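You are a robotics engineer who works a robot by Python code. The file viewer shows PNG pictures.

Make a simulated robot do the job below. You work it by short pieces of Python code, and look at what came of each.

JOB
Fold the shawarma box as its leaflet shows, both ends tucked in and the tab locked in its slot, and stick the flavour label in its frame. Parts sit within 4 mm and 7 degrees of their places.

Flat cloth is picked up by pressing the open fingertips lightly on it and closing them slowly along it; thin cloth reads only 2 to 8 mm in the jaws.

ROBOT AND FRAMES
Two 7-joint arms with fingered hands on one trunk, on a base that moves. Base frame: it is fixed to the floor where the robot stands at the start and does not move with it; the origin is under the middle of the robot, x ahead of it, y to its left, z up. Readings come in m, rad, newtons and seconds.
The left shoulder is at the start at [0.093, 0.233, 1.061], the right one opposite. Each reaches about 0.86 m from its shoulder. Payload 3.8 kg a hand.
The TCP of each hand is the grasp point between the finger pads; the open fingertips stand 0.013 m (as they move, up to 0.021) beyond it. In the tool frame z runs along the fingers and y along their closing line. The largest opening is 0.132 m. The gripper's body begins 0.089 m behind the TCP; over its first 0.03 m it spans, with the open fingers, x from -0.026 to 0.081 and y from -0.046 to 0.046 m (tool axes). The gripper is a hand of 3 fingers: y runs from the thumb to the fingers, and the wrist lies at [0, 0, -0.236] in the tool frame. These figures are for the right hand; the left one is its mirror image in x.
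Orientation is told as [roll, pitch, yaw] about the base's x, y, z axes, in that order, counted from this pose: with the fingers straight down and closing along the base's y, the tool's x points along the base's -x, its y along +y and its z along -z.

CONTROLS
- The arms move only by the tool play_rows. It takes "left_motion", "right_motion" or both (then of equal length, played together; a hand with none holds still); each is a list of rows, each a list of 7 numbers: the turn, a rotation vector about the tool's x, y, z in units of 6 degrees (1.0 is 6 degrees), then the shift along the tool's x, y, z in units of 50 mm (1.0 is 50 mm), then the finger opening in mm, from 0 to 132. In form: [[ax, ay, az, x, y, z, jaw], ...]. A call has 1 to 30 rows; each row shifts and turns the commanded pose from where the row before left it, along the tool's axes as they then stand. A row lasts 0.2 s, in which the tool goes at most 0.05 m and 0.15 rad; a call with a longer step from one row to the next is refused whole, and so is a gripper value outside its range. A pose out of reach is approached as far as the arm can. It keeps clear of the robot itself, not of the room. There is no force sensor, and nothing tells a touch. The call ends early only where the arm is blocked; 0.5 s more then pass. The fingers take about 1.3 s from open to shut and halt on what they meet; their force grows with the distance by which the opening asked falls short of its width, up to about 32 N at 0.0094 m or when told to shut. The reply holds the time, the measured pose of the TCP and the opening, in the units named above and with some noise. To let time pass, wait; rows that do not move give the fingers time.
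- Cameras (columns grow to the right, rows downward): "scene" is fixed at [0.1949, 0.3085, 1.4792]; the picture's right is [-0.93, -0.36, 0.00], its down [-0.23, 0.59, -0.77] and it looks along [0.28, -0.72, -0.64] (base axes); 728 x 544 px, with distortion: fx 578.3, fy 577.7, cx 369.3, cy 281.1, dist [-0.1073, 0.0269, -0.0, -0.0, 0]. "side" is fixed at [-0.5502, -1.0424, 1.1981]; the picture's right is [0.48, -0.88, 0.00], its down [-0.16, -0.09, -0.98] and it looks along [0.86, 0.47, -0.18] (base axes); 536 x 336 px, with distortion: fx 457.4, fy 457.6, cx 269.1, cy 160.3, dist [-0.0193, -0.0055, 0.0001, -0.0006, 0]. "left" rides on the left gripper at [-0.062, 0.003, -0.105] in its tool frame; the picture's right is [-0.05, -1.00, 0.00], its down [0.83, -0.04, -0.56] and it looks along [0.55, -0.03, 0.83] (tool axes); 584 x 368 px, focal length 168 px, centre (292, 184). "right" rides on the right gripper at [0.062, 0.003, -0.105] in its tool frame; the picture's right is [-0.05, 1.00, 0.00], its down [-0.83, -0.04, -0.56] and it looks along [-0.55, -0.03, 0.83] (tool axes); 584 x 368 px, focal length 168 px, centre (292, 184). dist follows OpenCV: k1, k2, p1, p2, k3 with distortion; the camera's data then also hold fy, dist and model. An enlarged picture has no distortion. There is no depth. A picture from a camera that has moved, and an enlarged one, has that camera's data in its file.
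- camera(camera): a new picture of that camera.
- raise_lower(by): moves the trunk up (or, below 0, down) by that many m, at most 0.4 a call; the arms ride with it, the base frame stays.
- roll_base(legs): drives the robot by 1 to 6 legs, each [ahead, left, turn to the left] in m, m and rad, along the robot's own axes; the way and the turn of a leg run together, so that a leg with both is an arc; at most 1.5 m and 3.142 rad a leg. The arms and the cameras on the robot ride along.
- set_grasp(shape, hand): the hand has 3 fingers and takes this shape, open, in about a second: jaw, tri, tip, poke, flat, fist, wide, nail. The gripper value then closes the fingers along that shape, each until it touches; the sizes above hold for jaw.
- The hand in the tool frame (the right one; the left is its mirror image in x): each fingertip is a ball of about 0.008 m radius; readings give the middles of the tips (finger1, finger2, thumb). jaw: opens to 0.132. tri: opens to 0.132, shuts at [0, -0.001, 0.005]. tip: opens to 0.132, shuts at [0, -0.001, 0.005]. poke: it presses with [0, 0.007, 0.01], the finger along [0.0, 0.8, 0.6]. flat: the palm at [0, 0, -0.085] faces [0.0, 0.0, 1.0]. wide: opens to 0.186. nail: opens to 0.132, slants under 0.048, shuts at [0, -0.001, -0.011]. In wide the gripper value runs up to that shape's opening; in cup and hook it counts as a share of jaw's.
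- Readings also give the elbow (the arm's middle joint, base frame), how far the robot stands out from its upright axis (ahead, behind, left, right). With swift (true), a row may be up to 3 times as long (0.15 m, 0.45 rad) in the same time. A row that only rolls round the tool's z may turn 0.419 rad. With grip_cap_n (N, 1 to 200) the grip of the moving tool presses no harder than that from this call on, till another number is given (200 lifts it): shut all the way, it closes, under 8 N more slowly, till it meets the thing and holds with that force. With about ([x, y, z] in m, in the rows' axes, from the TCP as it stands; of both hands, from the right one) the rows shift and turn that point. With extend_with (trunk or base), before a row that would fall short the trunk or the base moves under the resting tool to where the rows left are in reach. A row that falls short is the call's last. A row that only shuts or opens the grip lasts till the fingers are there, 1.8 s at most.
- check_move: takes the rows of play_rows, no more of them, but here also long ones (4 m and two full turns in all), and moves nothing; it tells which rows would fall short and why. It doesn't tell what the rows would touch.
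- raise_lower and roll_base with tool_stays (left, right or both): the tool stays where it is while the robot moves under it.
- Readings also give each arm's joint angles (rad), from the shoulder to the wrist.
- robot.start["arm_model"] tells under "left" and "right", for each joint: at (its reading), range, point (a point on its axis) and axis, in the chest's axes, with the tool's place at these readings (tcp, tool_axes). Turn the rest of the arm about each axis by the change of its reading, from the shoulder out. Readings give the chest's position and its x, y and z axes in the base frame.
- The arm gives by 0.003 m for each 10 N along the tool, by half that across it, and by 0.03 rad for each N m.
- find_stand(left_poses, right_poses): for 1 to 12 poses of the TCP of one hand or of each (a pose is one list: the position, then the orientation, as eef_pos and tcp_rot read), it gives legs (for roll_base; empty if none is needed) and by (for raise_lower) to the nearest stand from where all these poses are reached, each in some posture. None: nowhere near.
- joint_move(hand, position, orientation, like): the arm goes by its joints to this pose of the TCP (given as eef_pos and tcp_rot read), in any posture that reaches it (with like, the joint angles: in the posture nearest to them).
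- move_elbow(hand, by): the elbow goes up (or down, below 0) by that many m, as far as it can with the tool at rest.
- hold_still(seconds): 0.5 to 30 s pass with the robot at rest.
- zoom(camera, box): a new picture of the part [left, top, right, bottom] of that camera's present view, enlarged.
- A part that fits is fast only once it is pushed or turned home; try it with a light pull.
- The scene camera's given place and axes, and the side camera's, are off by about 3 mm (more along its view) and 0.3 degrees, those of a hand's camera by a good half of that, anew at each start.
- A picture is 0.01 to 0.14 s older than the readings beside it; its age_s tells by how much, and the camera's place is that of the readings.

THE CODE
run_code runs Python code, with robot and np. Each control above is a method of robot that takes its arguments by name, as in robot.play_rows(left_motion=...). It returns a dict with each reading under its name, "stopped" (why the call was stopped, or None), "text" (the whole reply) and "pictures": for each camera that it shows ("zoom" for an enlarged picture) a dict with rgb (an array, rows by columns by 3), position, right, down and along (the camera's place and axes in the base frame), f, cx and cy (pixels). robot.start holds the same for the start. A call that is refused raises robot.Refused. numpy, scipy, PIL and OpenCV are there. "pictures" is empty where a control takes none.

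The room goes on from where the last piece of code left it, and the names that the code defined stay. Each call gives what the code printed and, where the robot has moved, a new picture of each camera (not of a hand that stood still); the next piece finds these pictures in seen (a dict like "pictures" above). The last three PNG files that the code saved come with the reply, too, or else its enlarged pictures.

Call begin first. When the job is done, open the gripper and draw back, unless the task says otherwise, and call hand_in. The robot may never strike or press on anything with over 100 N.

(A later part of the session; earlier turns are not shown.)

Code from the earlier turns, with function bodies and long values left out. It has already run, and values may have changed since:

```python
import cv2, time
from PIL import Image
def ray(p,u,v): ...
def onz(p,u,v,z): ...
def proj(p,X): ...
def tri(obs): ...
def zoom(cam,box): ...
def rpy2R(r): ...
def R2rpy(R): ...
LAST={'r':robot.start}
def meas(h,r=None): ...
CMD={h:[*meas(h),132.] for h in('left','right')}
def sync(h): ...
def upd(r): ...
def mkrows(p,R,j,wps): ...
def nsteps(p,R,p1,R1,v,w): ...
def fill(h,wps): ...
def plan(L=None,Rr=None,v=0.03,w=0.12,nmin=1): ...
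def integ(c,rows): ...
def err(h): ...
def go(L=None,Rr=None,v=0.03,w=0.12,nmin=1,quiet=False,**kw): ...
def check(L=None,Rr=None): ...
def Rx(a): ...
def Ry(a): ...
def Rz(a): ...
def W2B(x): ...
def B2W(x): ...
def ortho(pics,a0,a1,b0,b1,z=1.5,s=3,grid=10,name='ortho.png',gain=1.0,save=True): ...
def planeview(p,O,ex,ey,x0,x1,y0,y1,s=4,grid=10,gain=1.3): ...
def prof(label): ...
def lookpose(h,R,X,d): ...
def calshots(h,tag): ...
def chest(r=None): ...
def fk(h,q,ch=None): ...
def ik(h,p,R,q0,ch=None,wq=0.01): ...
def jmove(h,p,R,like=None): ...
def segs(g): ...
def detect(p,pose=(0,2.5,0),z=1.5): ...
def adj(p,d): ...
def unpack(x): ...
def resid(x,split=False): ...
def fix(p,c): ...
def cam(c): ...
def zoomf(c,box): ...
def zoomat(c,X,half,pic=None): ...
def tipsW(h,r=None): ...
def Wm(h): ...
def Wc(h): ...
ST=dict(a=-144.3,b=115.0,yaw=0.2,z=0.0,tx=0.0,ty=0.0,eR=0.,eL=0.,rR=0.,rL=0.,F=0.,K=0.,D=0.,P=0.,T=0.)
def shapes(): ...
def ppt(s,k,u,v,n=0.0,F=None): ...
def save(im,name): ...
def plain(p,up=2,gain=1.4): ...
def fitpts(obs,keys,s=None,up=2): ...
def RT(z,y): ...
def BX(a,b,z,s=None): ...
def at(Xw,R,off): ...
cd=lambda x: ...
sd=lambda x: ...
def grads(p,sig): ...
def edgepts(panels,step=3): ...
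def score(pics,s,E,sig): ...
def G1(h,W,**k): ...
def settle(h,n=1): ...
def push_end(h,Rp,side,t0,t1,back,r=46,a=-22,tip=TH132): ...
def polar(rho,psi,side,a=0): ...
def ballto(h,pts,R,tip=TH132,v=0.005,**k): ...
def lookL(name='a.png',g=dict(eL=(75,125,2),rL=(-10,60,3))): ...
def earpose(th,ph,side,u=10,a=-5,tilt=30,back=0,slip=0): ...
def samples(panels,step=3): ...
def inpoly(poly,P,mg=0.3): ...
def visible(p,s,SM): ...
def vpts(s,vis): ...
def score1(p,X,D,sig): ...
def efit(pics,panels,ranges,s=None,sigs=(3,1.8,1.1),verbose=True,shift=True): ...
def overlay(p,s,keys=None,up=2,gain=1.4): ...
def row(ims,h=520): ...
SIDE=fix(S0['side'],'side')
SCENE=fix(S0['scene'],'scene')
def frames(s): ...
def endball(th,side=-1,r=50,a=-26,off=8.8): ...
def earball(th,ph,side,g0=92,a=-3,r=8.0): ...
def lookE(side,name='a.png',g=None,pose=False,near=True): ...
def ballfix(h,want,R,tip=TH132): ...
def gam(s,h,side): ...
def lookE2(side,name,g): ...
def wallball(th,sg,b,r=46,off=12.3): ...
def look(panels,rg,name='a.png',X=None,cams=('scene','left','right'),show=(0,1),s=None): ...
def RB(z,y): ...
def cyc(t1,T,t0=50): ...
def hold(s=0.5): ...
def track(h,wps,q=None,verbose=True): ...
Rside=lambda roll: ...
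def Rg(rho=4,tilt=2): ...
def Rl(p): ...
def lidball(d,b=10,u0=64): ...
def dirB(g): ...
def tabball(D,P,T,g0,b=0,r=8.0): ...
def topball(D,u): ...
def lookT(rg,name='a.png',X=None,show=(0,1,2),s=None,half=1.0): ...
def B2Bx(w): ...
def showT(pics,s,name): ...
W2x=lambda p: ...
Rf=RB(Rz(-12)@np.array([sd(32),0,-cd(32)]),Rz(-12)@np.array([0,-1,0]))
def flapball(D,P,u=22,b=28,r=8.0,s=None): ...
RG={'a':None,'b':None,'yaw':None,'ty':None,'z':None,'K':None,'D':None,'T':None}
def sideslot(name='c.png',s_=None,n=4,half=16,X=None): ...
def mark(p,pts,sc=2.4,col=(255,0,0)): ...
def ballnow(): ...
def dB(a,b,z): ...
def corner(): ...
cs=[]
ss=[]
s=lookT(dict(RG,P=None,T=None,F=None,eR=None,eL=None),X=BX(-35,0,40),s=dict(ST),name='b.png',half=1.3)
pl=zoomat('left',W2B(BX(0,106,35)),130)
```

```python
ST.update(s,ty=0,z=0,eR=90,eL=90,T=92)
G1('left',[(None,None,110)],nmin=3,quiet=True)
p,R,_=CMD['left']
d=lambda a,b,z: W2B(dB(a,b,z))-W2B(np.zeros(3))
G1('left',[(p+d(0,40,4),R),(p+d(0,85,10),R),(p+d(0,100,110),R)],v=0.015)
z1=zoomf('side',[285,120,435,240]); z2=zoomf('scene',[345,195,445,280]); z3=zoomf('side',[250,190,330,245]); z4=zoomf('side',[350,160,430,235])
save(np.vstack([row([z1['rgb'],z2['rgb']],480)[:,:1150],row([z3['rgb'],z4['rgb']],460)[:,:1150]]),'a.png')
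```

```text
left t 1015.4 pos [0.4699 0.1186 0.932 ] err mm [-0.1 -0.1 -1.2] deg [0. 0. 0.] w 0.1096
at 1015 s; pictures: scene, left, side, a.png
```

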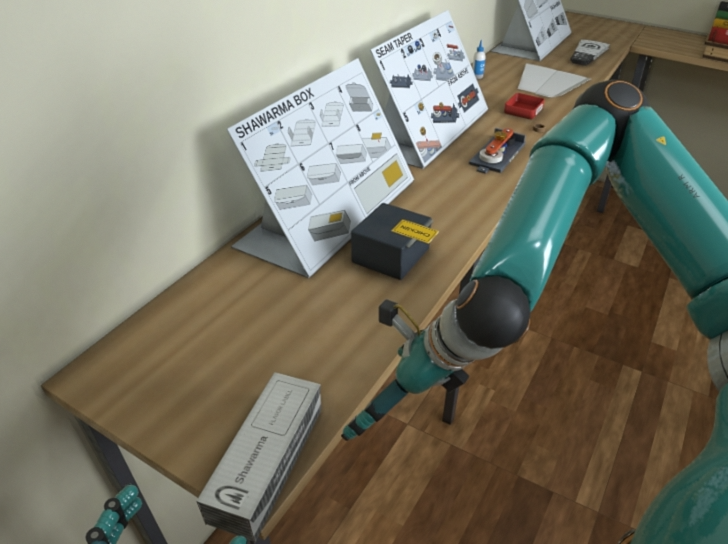

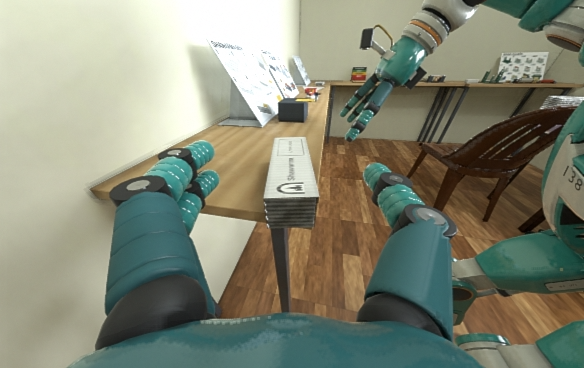

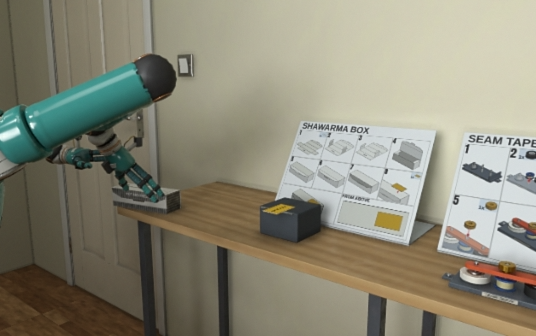

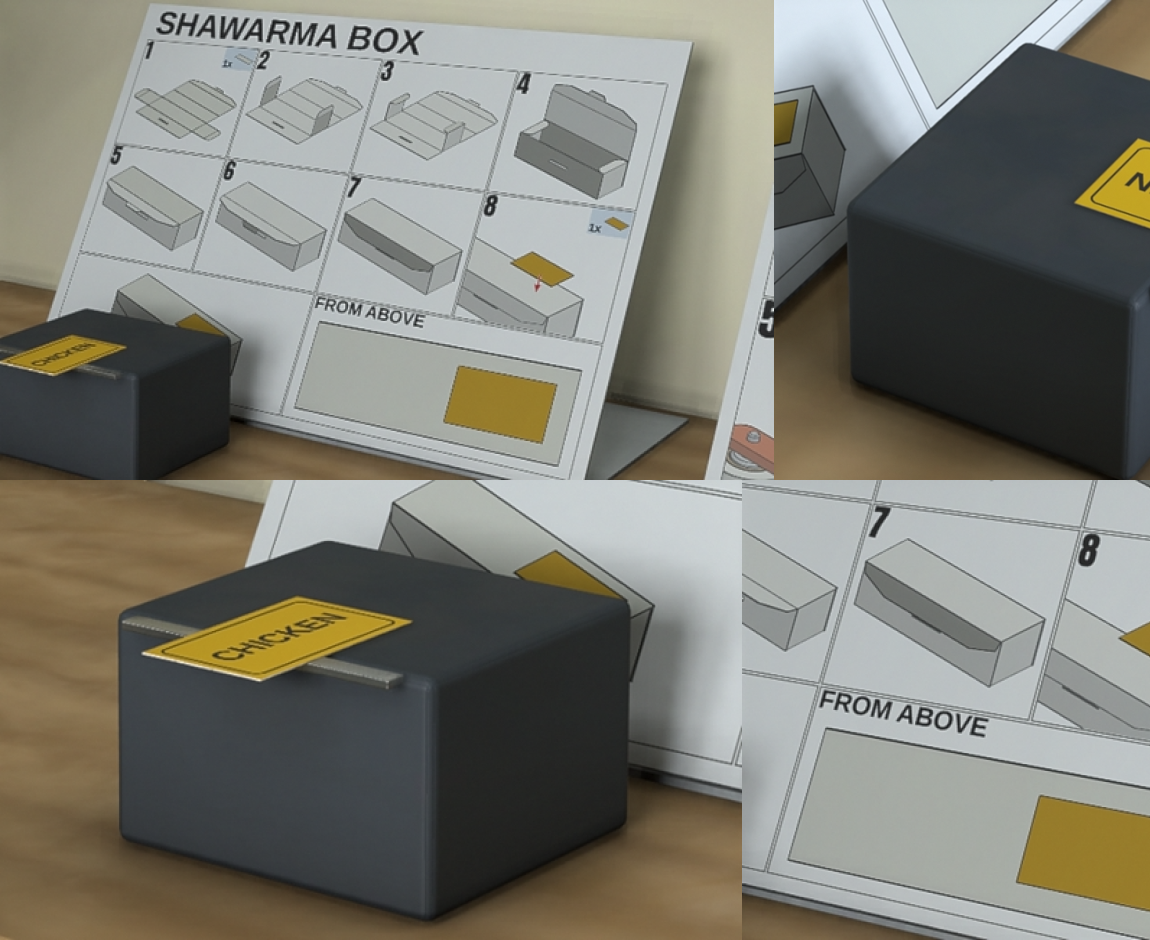

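```python
Rv=RB([0,0,-1],[1,0,0])
W=[(W2B(BX(-70,-70,140)),Rf),(W2B(BX(-1,0,130)),Rv,105)]
track('right',W)
G1('right',W,v=0.02,w=0.12); settle('right')
pr=cam('right'); ps=zoomat('scene',W2B(BX(0,0,40)),110,SCENE)
s=efit([pr,ps,cam('left')],['D','P','F','eL','eR','K'],{'a':None,'b':None,'yaw':None},s=dict(ST))
save(row([overlay(pr,s,['D','P']),overlay(ps,s,['D','P'])],420),'a.png')
print(LAST['r']['right_joint angles'])
```

```text
[ 2.51  1.06 -1.74  2.09 -1.76  1.26  0.06] 0.0 elbow [-347. -248.  414.] wrist [-279.   34.  340.]
[ 2.33  0.61 -1.54  1.1  -1.23  1.57 -2.38] 0.0 elbow [-291. -117.  356.] wrist [-101.  114.  366.]
right t 1020.1 pos [ 0.4778 -0.0474  0.9275] err mm [ 1.2  1.  -2.5] deg [-0.1  0.3 -0.3] w 0.1033
{'a': -99.2, 'b': 114.1, 'yaw': 12.3} score 1250.7 cam shifts [[1.5, -0.2, -2.4], [0.3, 0.9, 0.2]]
[2.337, 0.611, -1.557, 1.108, -1.223, 1.559, -2.382]
at 1021 s; pictures: scene, right, side, a.png
```

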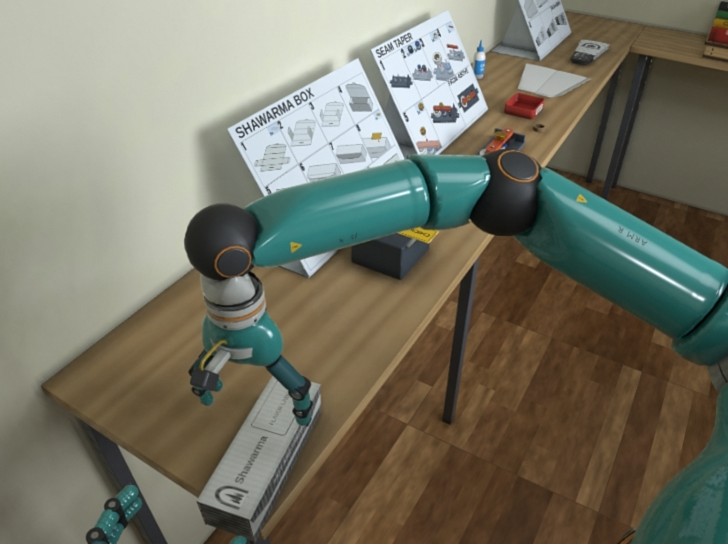

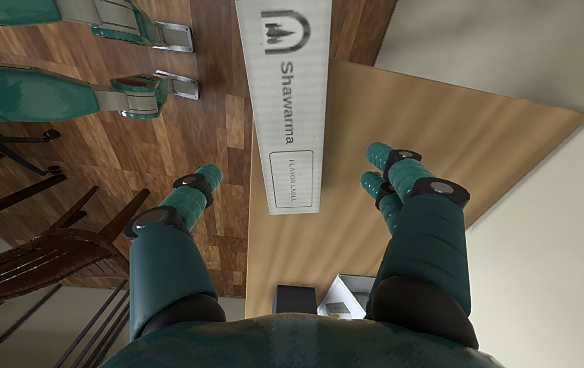

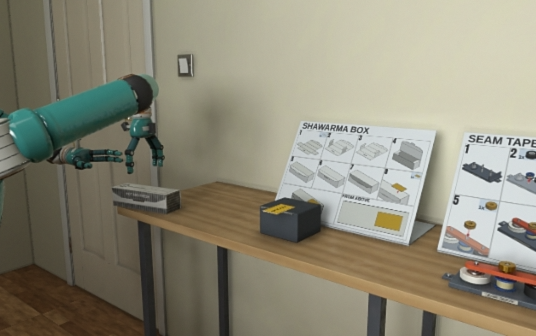

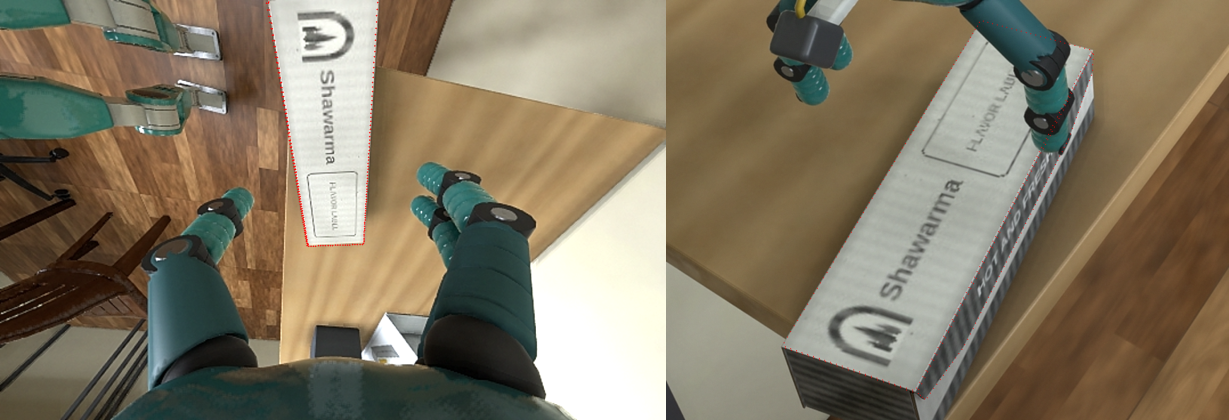

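```python
ST.update(s); Rv=RB([0,0,-1],[1,0,0])
G1('right',[(W2B(BX(-1.5,0,90)),Rv),(W2B(BX(-1.5,0,51)),Rv)],v=0.01); settle('right')
G1('right',[(None,None,84)],nmin=3,quiet=True)
G1('right',[(None,None,60)],nmin=6,grip_cap_n=4); hold(1)
print(LAST['r']['right_gripper_width'],[B2Bx(t).round(1) for t in tipsW('right')])
G1('right',[(W2B(BX(-1.5,0,64)),Rv)],v=0.003)
zs=zoomat('side',W2B(BX(0,0,40)),55,SIDE); save(zs['rgb'],'a.png')
```

```text
right t 1023.0 pos [ 0.4767 -0.047   0.8521] err mm [0.1 1.4 1.1] deg [ 0.  -0.3  0.2] w 0.1042
right t 1028.5 pos [ 0.477  -0.0502  0.8513] err mm [ 0.4 -1.8  0.3] deg [ 0.  -0.3  0. ] w 0.069
0.069 [array([40.6,  9.7, 46.4]), array([ 40.6, -14. ,  46.7]), array([-45.1,  -1.6,  47.6])]
right t 1030.8 pos [ 0.4771 -0.0495  0.864 ] err mm [ 0.5 -1.1 -0. ] deg [ 0.  -0.3  0. ] w 0.069
at 1031 s; pictures: scene, right, side, a.png
```

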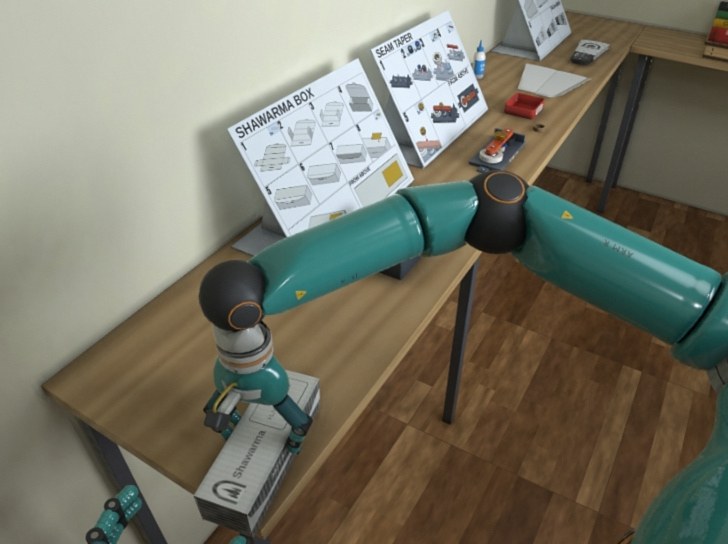

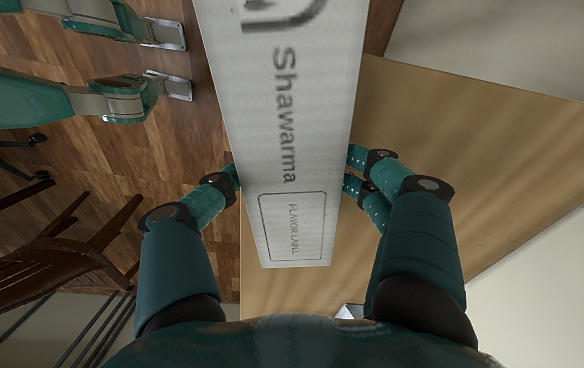

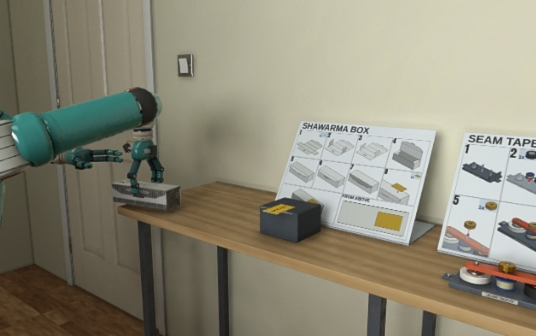

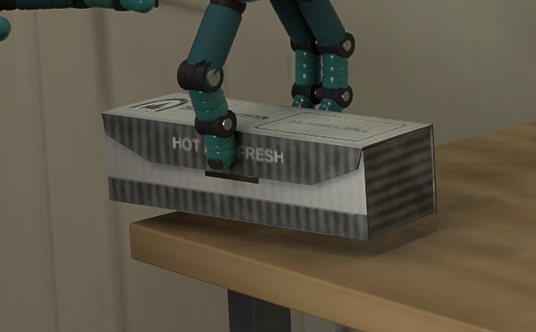

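```python
ST.update(a=-70,b=-30,yaw=0); Rv=RB([0,0,-1],[1,0,0])
W=[(W2B(BX(-1.5,0,64)),Rv)]
track('right',W)
G1('right',W,v=0.012,w=0.04)
G1('right',[(W2B(BX(-1.5,0,50.5)),Rv)],v=0.002)
G1('right',[(None,None,78),(None,None,105)],nmin=4)
G1('right',[(W2B(BX(-1.5,0,110)),Rv),(W2B(BX(-1.5,-110,115)),Rv)],v=0.012); settle('right')
pr=cam('right'); ps=zoomat('scene',W2B(BX(0,0,40)),110,SCENE); pd=zoomat('side',W2B(BX(0,0,40)),55,SIDE)
s=efit([pr,ps,pd],['D','P','F','eL','eR','K','slot'],{'a':None,'b':None,'yaw':None,'D':None,'K':None,'P':None,'F':None},s=dict(ST))
save(np.vstack([row([overlay(pr,s,['D','P']),overlay(ps,s,['D','P'])],420)[:,:1200],row([pd['rgb'],overlay(pd,s,['D','P','F','eR'])],380)[:,:1200]]),'a.png')
```

```text
[ 2.2   0.9  -1.64  1.25 -1.27  1.44 -2.36] 0.0 elbow [-302. -218.  331.] wrist [-72. -30. 300.]
right t 1034.0 pos [ 0.4799 -0.1966  0.8632] err mm [-0.5 -1.5 -0.8] deg [-0.  -0.1  0.4] w 0.069
right t 1035.8 pos [ 0.4806 -0.1959  0.851 ] err mm [ 0.2 -0.8  0.5] deg [-0.  -0.2  0.4] w 0.0689
right t 1039.2 pos [ 0.4818 -0.1976  0.8499] err mm [ 1.4 -2.5 -0.6] deg [-0.  -0.1  0.4] w 0.1046
right t 1042.6 pos [ 0.4622 -0.3035  0.9153] err mm [ 0.9 -0.   0.3] deg [-0.  -0.1  0.4] w 0.105
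{'a': -69.5, 'b': -29.2, 'yaw': 0.1, 'D': 91.2, 'K': 89.0, 'P': 90.0, 'F': 89.2} score 1350.2 cam shifts [[2.3, -1.2, -2.0]]
at 1043 s; pictures: scene, right, side, a.png
```

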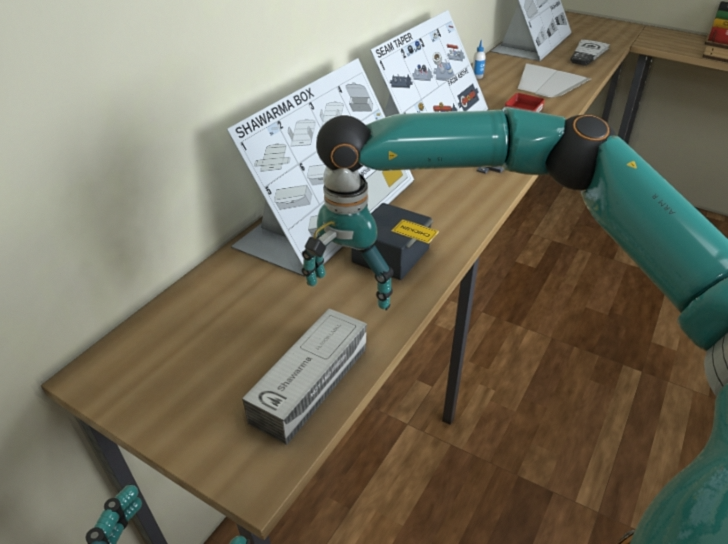

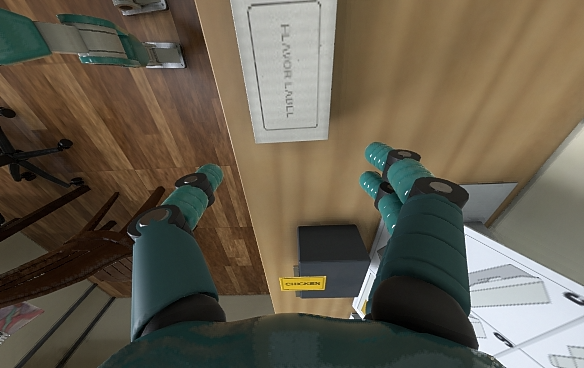

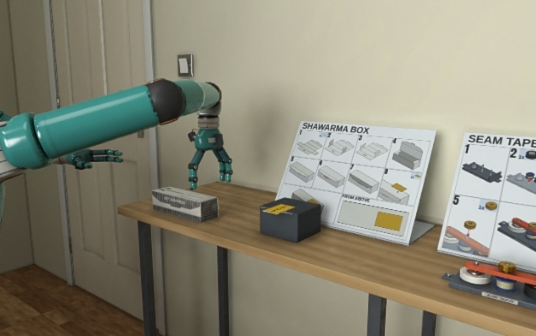

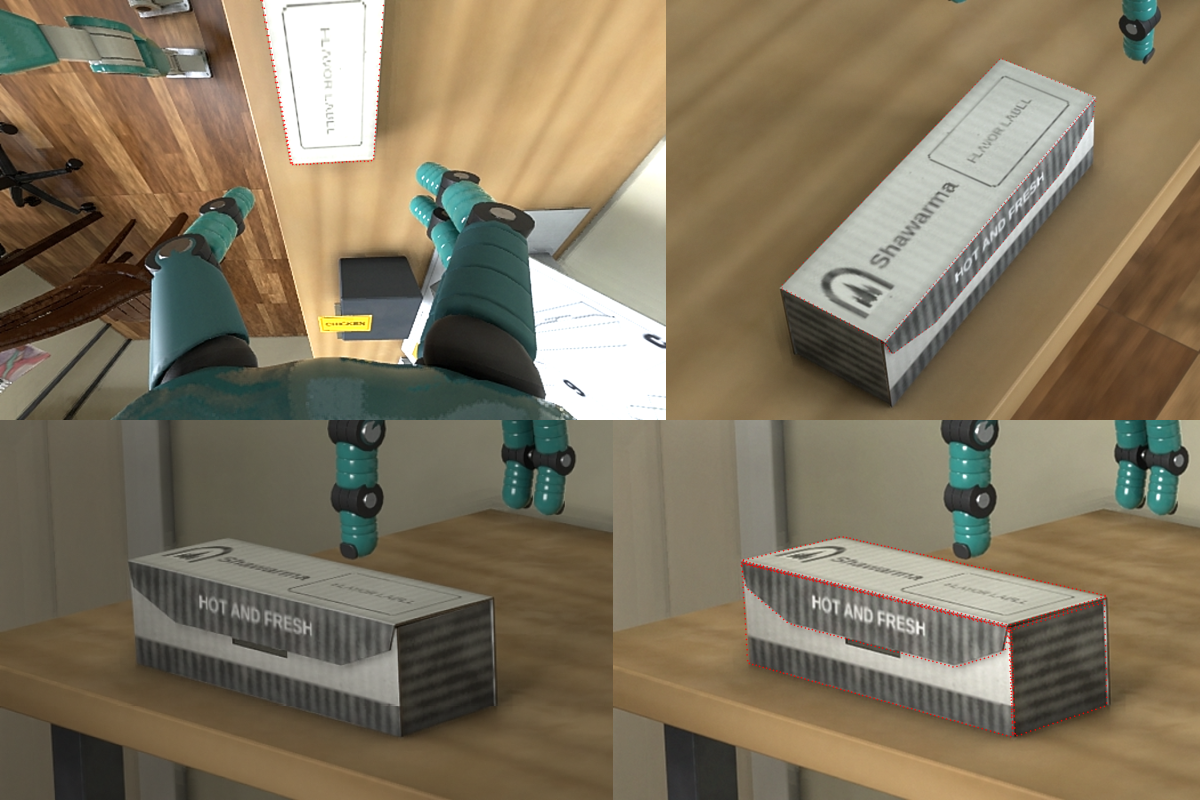

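```python
ST.update(s)
print('lid top',W2x(ppt(ST,'D',0,0,-1.6)),W2x(ppt(ST,'D',70,0,-1.6)))
zl=ppt(ST,'D',35,-50,-1.6)[2]
ps=zoomat('scene',W2B(BX(0,-55,60)),62,SCENE)
o1=ortho([ps],-115,-25,-145,-25,z=zl,s=7,name='a.png')
LS=zoomat('scene',W2B(np.array([-40,-390,70.])),50,SCENE); LD=zoomat('side',W2B(np.array([-40,-390,70.])),42,SIDE)
save(row([LS['rgb'],LD['rgb']],440),'b.png'); print(LS['rgb'].shape,LD['rgb'].shape)
```

```text
lid top [34.7 -0.  59.9] [-35.3   0.   59.6]
(543, 728, 3) (332, 536, 3)
at 1043 s; pictures: a.png, b.png
```

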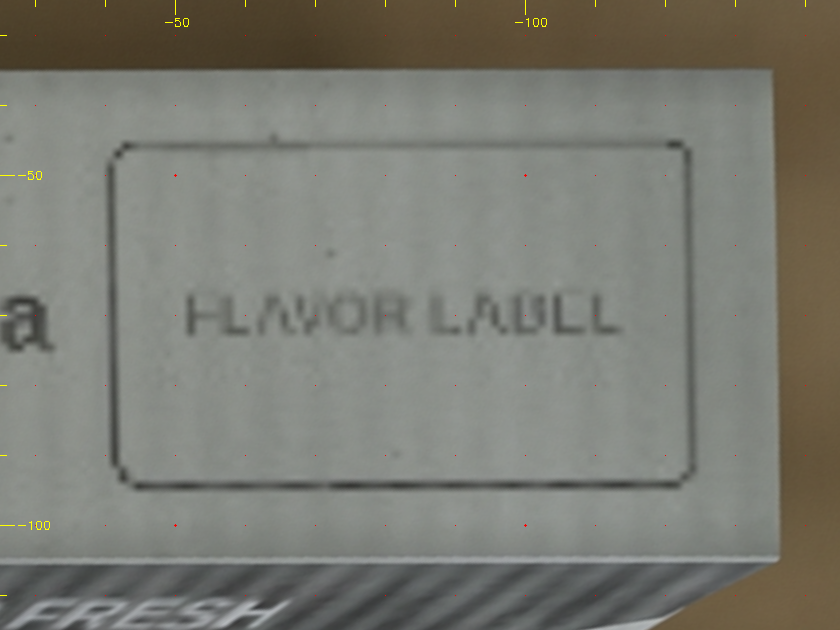

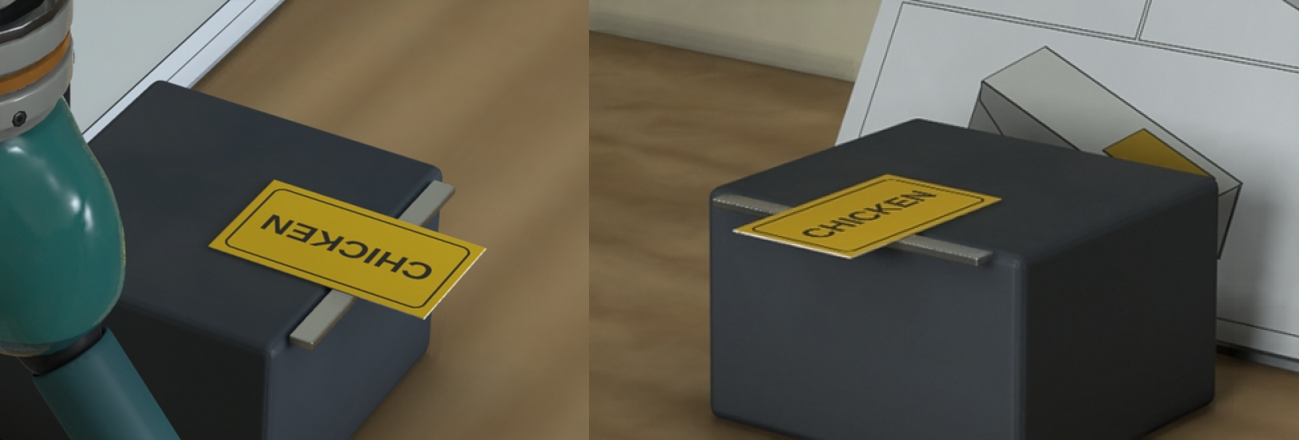

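```python
FR=np.array([-0.4,-53.2])
def ymask(p):
    h=cv2.cvtColor(np.ascontiguousarray(p['rgb']),cv2.COLOR_RGB2HSV)
    return ((h[...,0]>=19)&(h[...,0]<=32)&(h[...,1]>175)&(h[...,2]>70)).astype(np.uint8)
def quad(p):
    m=cv2.morphologyEx(ymask(p),cv2.MORPH_CLOSE,np.ones((5,5),np.uint8))
    c=max(cv2.findContours(m,cv2.RETR_EXTERNAL,cv2.CHAIN_APPROX_NONE)[0],key=cv2.contourArea)
    hull=cv2.convexHull(c); e=2
    while True:
        q=cv2.approxPolyDP(hull,e,True)
        if len(q)<=4: break
        e*=1.2
    q=q[:,0].astype(float); c=c[:,0].astype(float); L=[]
    for i in range(4):
        a,b=q[i],q[(i+1)%4]; t=(b-a)/np.linalg.norm(b-a); n=np.array([-t[1],t[0]]); u=(c-a)@t/np.linalg.norm(b-a)
        pts=c[(abs((c-a)@n)<3)&(u>.1)&(u<.9)]; mu=pts.mean(0); n=np.linalg.svd(pts-mu)[2][1]
        if n@(mu-q.mean(0))<0: n=-n
        L.append((n,n@mu+0.5))
    return np.array([np.linalg.solve(np.array([L[i-1][0],L[i][0]]),[L[i-1][1],L[i][1]]) for i in range(4)])
qs,qd=quad(LS),quad(LD)
ws=np.array([B2W(onz(LS,*u,0.87)) for u in qs]); wd=np.array([B2W(onz(LD,*u,0.87)) for u in qd])
def order(q,w):
    c=w.mean(0); return q[np.argsort(np.arctan2((w-c)[:,1],(w-c)[:,0]))]
qs,qd=order(qs,ws),order(qd,wd); LC=[]
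for a,b in zip(qs,qd):
    X,e=tri([(LS,*a),(LD,*b)]); LC.append(B2W(X)); print(B2W(X).round(1),e)
LC=np.array(LC); print([round(np.linalg.norm(LC[i]-LC[i-1]),1) for i in range(4)])
k1=543/440; k2=332/440
for n,a,b in (('bar L front',(310,341),(716,199)),('bar R front',(454,186),(982,256)),('top FL',(268,352),(711,193)),('top FR',(441,167),(1023,257)),('top BR',(160,81),(1215,179))):
    X,e=tri([(LS,a[0]*k1,a[1]*k1),(LD,(b[0]-589)*k2,b[1]*k2)]); print(n,B2W(X).round(1),e)
```

```text
[-101.  -399.5   76.3] [0.0, 0.0]
[ -26.9 -397.7   76.5] [0.001, 0.001]
[ -25.9 -356.    75.7] [0.0006, 0.0006]
[-100.5 -357.4   75.8] [0.0004, 0.0004]
[np.float64(42.1), np.float64(74.1), np.float64(41.7), np.float64(74.6)]
bar L front [ -76.4 -328.7   74.7] [0.0004, 0.0004]
bar R front [ -76.4 -428.1   75.1] [0.0002, 0.0002]
top FL [ -67.1 -319.2   73. ] [0.0005, 0.0005]
top FR [ -67.7 -436.6   74.5] [0.0001, 0.0001]
top BR [  37.7 -435.6   74.2] [0.0002, 0.0002]
at 1043 s; pictures: none, as the robot has not moved
```

```python
Rh=RT([0,0,-1],[0.6,-0.8,0])
G1('right',[(W2B(np.array([-80,-170,150.])),RT([0,0,-1],[0.6,-0.8,0]))],v=0.02,w=0.15,quiet=True)
ims=[]
for sh in ('jaw','tri','tip'):
    upd(robot.set_grasp(shape=sh,hand='right')); CMD['right'][2]=132
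    for j in (20,2):
        G1('right',[(None,None,j)],quiet=True,grip_cap_n=6); hold(1)
        print(sh,j,LAST['r']['right_gripper_width'],np.array(LAST['r']['right_fingertips'])*1000)
    ims.append(zoomat('side',W2B(Wm('right')+np.array([0,0,45])),42,SIDE)['rgb'][:,110:430])
save(row(ims,440),'a.png')
```

```text
jaw 20 0.0185 [[ 11.6  18.5   5. ]
 [-12.4  18.    4.9]
 [ -0.1 -19.4   3.5]]
jaw 2 0.0003 [[ 11.5   4.3   5.3]
 [-12.4   4.5   5. ]
 [  0.3  -4.3   2.3]]
tri 20 0.02 [[ 11.6  18.    4.1]
 [-12.   18.    5.3]
 [ -0.1 -19.4   4.3]]
tri 2 0.0 [[ 12.2   3.2   5.2]
 [-12.2   4.5   4. ]
 [ -0.2  -4.    2.4]]
tip 20 0.0218 [[ 12.   18.5   5.6]
 [-11.2  17.5   5.7]
 [  0.  -20.3   3.7]]
tip 2 0.0003 [[ 12.5   3.5   3.8]
 [-12.    2.7   5.3]
 [ -0.2  -4.8   3.1]]
at 1067 s; pictures: scene, right, side, a.png
```

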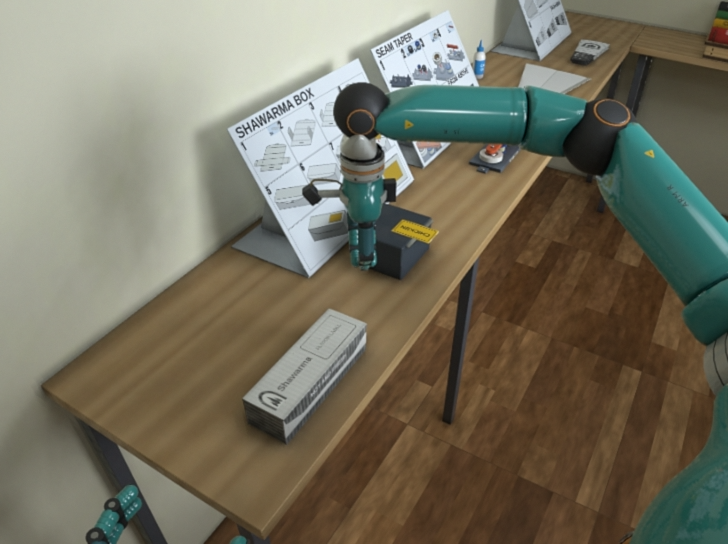

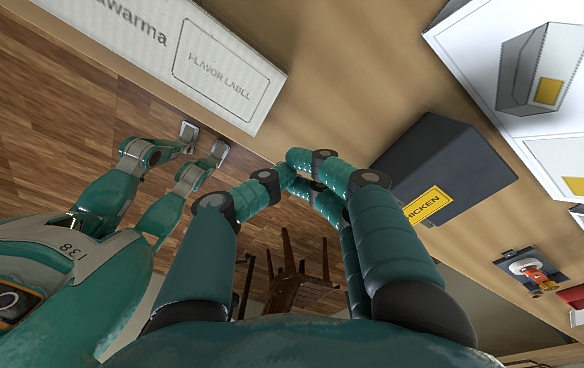

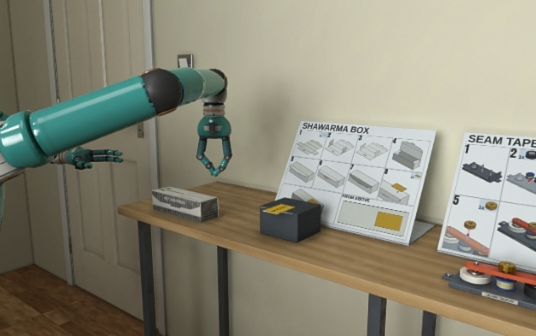

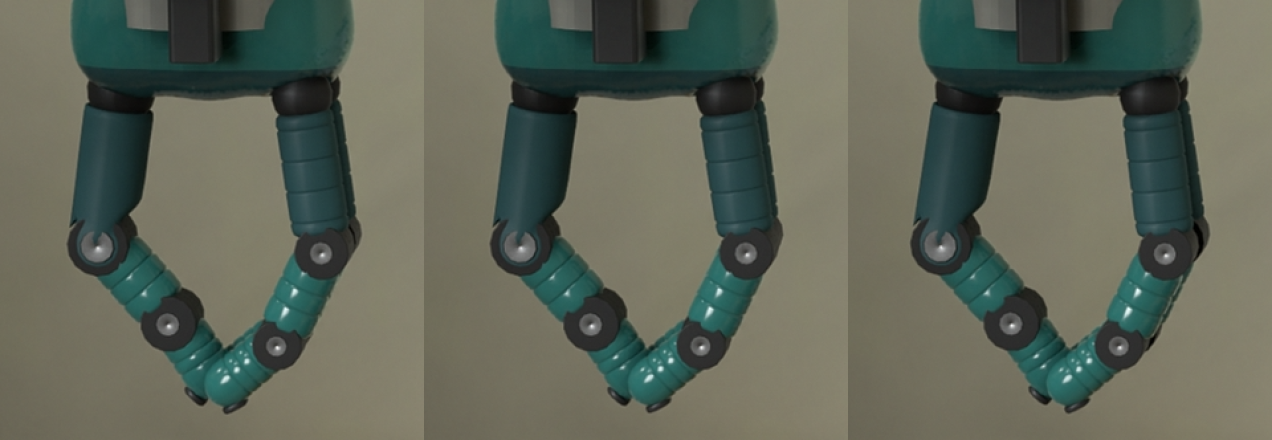

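```python
upd(robot.set_grasp(shape='jaw',hand='right')); CMD['right'][2]=132
print({h:[j['range'] for j in robot.start['arm_model'][h]['joints']] if 'joints' in robot.start['arm_model'][h] else robot.start['arm_model'][h] for h in ['left']})
def Rpin(az,tilt):  # az: direction the fingers point (0=+a, -90=-b), thumb below
    h=np.array([cd(az),sd(az),0]); return RT(h*cd(tilt)+[0,0,-sd(tilt)],h*sd(tilt)+[0,0,cd(tilt)])
xy=LAST['r']['robot x, y, heading']; print(xy,B2W(np.array([xy[0],xy[1],0.8])),Wm('left'),LAST['r']['left_joint angles'])
W=[(W2B(np.array([-136,277,190.])),CMD['left'][1]),(W2B(np.array([-130,200,190.])),Rpin(-70,15)),(W2B(np.array([-140,37,160.])),Rpin(0,0)),(W2B(np.array([-67,37,76.])),Rpin(0,0)),(W2B(np.array([-140,37,160.])),Rpin(0,0)),(W2B(np.array([-120,220,150.])),Rpin(-90,38)),(W2B(np.array([-130,220,85.])),Rpin(-90,38))]
track('left',W)
```

```text
{'left': {'at': [2.34118, 0.68504, -1.00374, 1.55631, -1.2322, 1.96018, -0.05777], 'range': [[-1.15192, 2.96706], [-0.40143, 2.56563], [-2.56563, 2.56563], [0.03491, 2.51327], [-2.86234, 2.86234], [-2.00713, 2.00713], [-3.00197, 3.00197]], 'point': [[0.02, 0.1739, 0.0], [0.0346, 0.2327, 0.0331], [0.099, 0.2489, 0.1034], [0.2447, 0.2595, 0.2779], [0.2514, 0.1769, 0.3334], [0.2237, -0.01, 0.406], [0.2504, -0.01, 0.3579]], 'axis': [[0.0, -0.9553, -0.2955], [-0.6964, -0.2121, 0.6856], [-0.6651, -0.1681, -0.7276], [0.7322, -0.3382, -0.5912], [0.137, 0.9234, -0.3585], [0.8725, 0.0589, 0.485], [-0.4859, 0.0004, 0.874]], 'slides': [False, False, False, False, False, False, False], 'tcp': [0.3385, -0.0101, 0.1994], 'tool_axes': [[-0.874, -0.0012, -0.4859], [-0.0008, 1.0, -0.0009], [0.4859, -0.0004, -0.874]]}}
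[-0.105, 0.0606, -0.173] [-692.3904  120.1937    0.    ] [-136.2149  277.2587  131.7   ] [2.03, 1.471, -2.011, 1.674, 0.632, 0.97, 2.34]
[ 2.16  1.55 -2.01  1.73  0.57  0.93  2.49] 0.0 elbow [-427.  617.  331.] wrist [-182.  509.  199.]
[ 2.13  1.52 -1.73  1.96  0.21  0.36  1.42] 0.0 elbow [-419.  610.  334.] wrist [-208.  415.  251.]
[ 1.84  0.38 -1.41  1.95 -0.25 -1.98  1.6 ] 0.0 elbow [-285.  321.  176.] wrist [-376.   37.  160.]
[ 1.74  0.37 -1.5   1.64 -0.32 -1.69  1.76] 0.0 elbow [-295.  329.  142.] wrist [-303.   37.   76.]
[ 1.84  0.38 -1.41  1.95 -0.24 -1.98  1.6 ] 0.0 elbow [-285.  321.  177.] wrist [-376.   37.  160.]
[ 1.72  1.25 -0.98  1.55  2.29 -1.13 -0.98] 0.0 elbow [-363.  576.  255.] wrist [-120.  406.  296.]
[ 1.6   1.24 -1.    1.61  2.26 -1.03 -1.05] 0.0 elbow [-371.  583.  228.] wrist [-130.  406.  231.]
at 1068 s; pictures: scene, right, side
```

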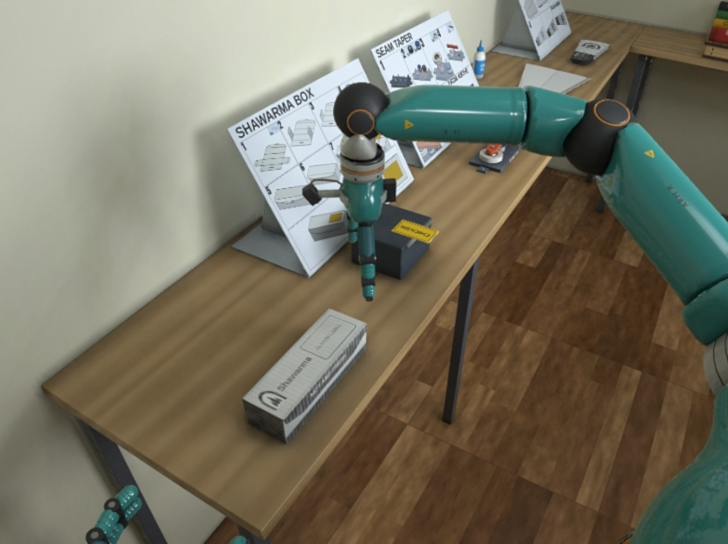

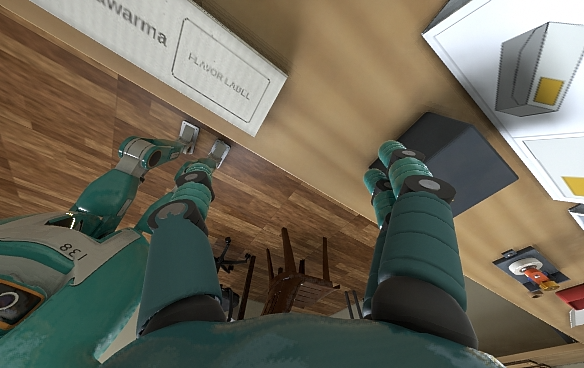

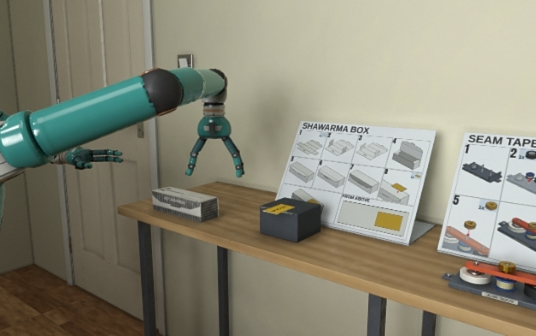

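```python
pl,pr,psn=cam('left'),cam('right'),cam('scene')
ims=[]
for p in (pl,pr,psn):
    ortho([p],-1800,0,-2000,400,z=-800,s=0.25,grid=100,name='t.png',gain=1.4); ims.append(np.array(Image.open('t.png')))
save(np.vstack([np.hstack(ims[:2]),np.hstack([ims[2],cv2.resize(pl['rgb'],(600,450))])]),'a.png')
print(LAST['r']['stands out'])
```

```text
[0.693, 0.28, 0.569, 0.485]
at 1068 s; pictures: t.png, a.png
```

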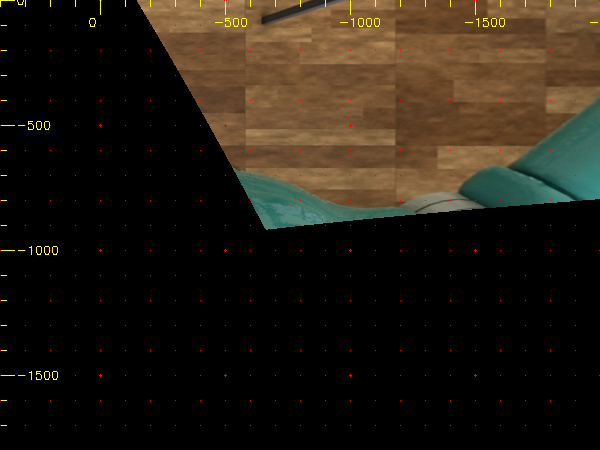

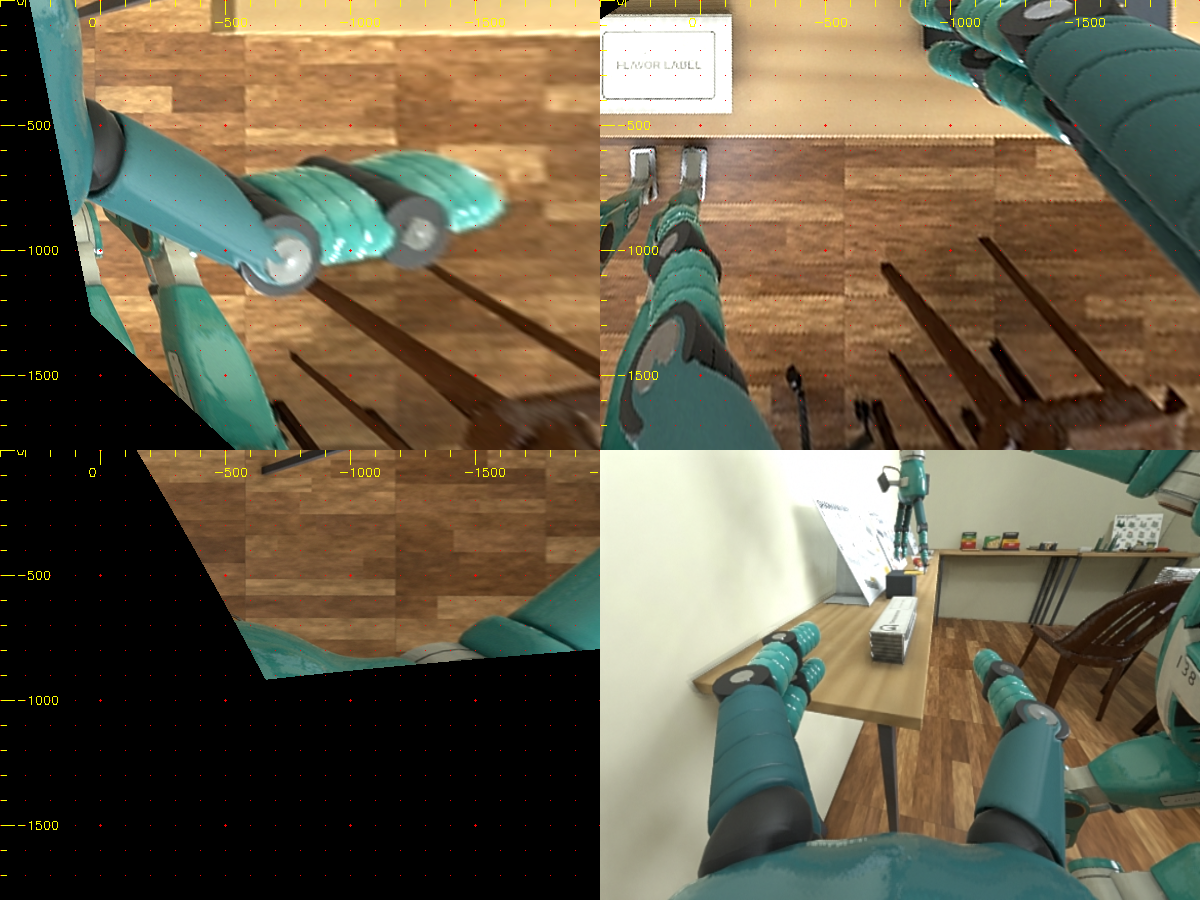

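```python
WR=[(W2B(np.array([-150,-170,210.])),RT([sd(20),0,-cd(20)],[0,-1,0]))]
track('right',WR)
G1('right',WR,v=0.02,w=0.14)
W=[(W2B(np.array([-136,277,190.])),CMD['left'][1]),(W2B(np.array([-130,230,190.])),Rpin(-60,10),60),(W2B(np.array([-125,122,170.])),Rpin(0,0),34)]
track('left',W)
G1('left',W,v=0.02,w=0.12)
print(LAST['r']['left_joint angles'],LAST['r']['stands out'])
```

```text
[ 2.53  1.57 -1.66  1.9  -1.39  1.43 -0.73] 0.0 elbow [-448. -371.  390.] wrist [-231. -170.  432.]
right t 1069.2 pos [ 0.3792 -0.3208  1.0102] err mm [ 0.4 -1.4  0.2] deg [ 0.2 -0.  -0.5] w 0.1318
[ 2.14  1.53 -2.01  1.71  0.58  0.94  2.47] 0.0 elbow [-426.  615.  335.] wrist [-182.  509.  199.]
[ 1.77  1.61 -1.4   2.09  0.55  0.18  1.04] 0.0 elbow [-451.  637.  307.] wrist [-246.  432.  231.]
[ 1.46  0.53 -1.08  2.16 -0.49 -1.78  1.26] 0.0 elbow [-326.  409.   93.] wrist [-361.  122.  170.]
left t 1075.0 pos [ 0.4541 -0.0367  0.9712] err mm [ 0.  -0.6  1.2] deg [-0.3  0.1 -0. ] w 0.0345
[1.246, 0.361, -0.841, 2.159, -0.651, -1.62, 0.981] [0.584, 0.28, 0.337, 0.564]
at 1075 s; pictures: scene, right, left, side
```

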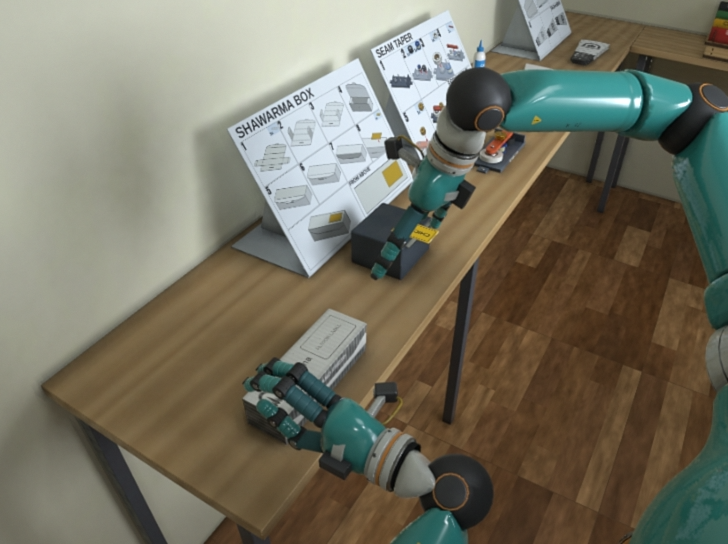

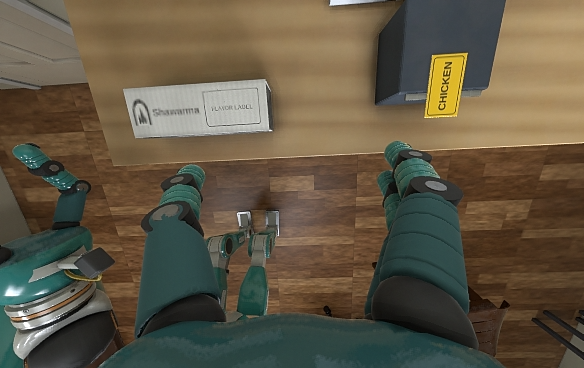

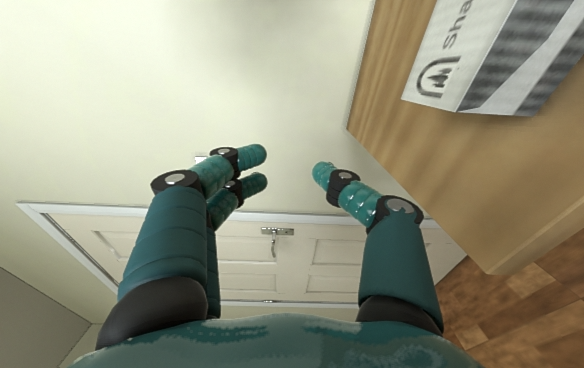

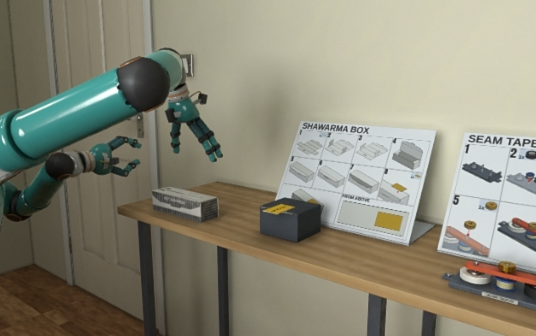

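```python
r=upd(robot.roll_base(legs=[[-0.02,-0.5,0]])); hold(); sync('left'); sync('right')
xy=LAST['r']['robot x, y, heading']; print(xy,B2W(np.array([xy[0],xy[1],0.8])),Wm('left'),Wm('right'))
W=[(W2B(np.array([-140,-378,120.])),Rpin(0,0),30),(W2B(np.array([-130,-378,76.])),Rpin(0,0))]
track('left',W+[(W2B(np.array([-97,-378,76.])),Rpin(0,0))]); check(L=W)
```

```text
[-0.2114, -0.4262, -0.178] [-712.642  -377.6869    0.    ] [-145.9681 -374.0294  169.9   ] [-170.7152 -666.1649  209.6   ]
[ 1.18  0.37 -0.91  2.07 -0.73 -1.53  1.1 ] 0.0 elbow [-409. -105.    2.] wrist [-376. -378.  120.]
[ 1.13  0.39 -0.95  1.98 -0.78 -1.45  1.21] 0.0 elbow [-422.  -96.   -8.] wrist [-366. -378.   76.]
[ 1.17  0.39 -0.92  1.88 -0.74 -1.38  1.24] 0.0 elbow [-410.  -98.    2.] wrist [-333. -378.   76.]
every row is in reach
left fingertips at the last pose, as now bent (base frame): [[0.366, -0.541, 0.902], [0.37, -0.517, 0.902], [0.366, -0.529, 0.851]]
at 1080 s; pictures: scene, right, left, side
```

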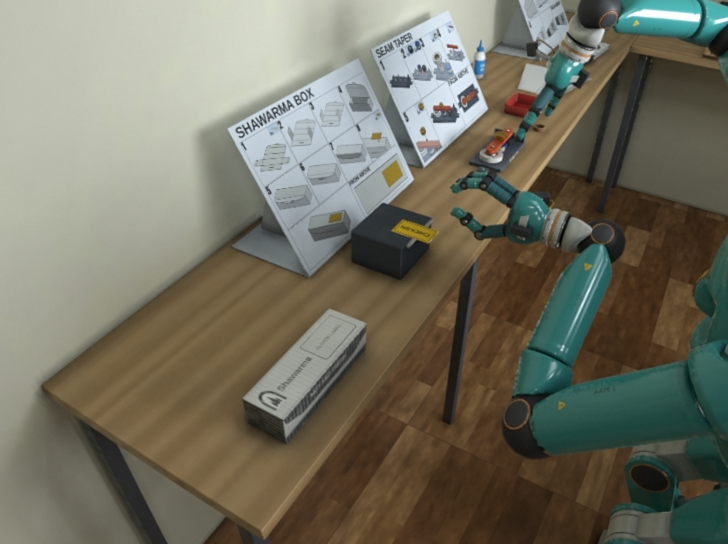

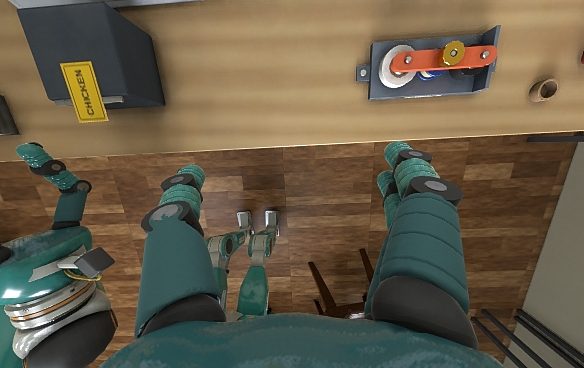

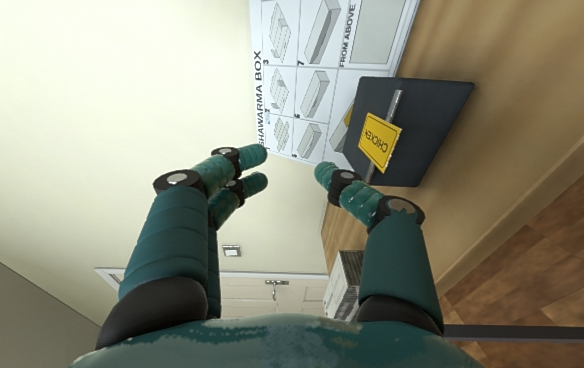

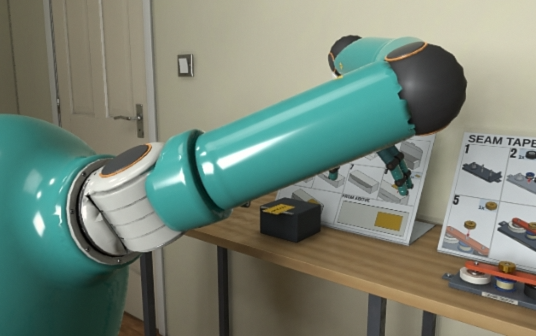

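```python
Rp=Rpin(1.2,0); LE=(LC[0]+LC[3])/2; LA=np.array([cd(1.2),sd(1.2),0]); print(LE)
G1('left',[(W2B(LE-LA*40+[0,0,40]),Rp,28),(W2B(LE-LA*22),Rp)],v=0.012); settle('left',2)
def labview(name='a.png',Xw=None,C=None,half=60):
    Xw=Wm('left') if Xw is None else Xw
    P=[zoomat('left',W2B(Xw),half*1.3),zoomat('scene',W2B(Xw),half*0.8,SCENE),zoomat('side',W2B(Xw),half*0.7,SIDE),zoomat('right',W2B(Xw),half*1.3)]
    ims=[]
    for p in P:
        im=np.ascontiguousarray(p['rgb']).copy()
        if C is not None:
            for X in C:
                u,v=proj(p,W2B(X))[0]
                if abs(u)<5000 and abs(v)<5000: cv2.circle(im,(int(round(u)),int(round(v))),2,(255,0,0),-1)
        ims.append(im)
    save(np.vstack([row(ims[:2],430)[:,:1250],row(ims[2:],400)[:,:1250]]),name); LAST['lp']=P; return P
labview(C=list(LC)+list(tipsW('left')),Xw=LE); print(np.array(tipsW('left')).round(1))
```

```text
[-100.7508 -378.436    76.0557]
left t 1082.5 pos [ 0.3697 -0.5304  0.8761] err mm [ 0.4 -0.6  0. ] deg [-0.2  0.1 -0.3] w 0.0276
[[-117.9 -390.4   98. ]
 [-119.3 -367.1   97.9]
 [-120.3 -378.3   53.7]]
at 1084 s; pictures: scene, left, side, a.png
```

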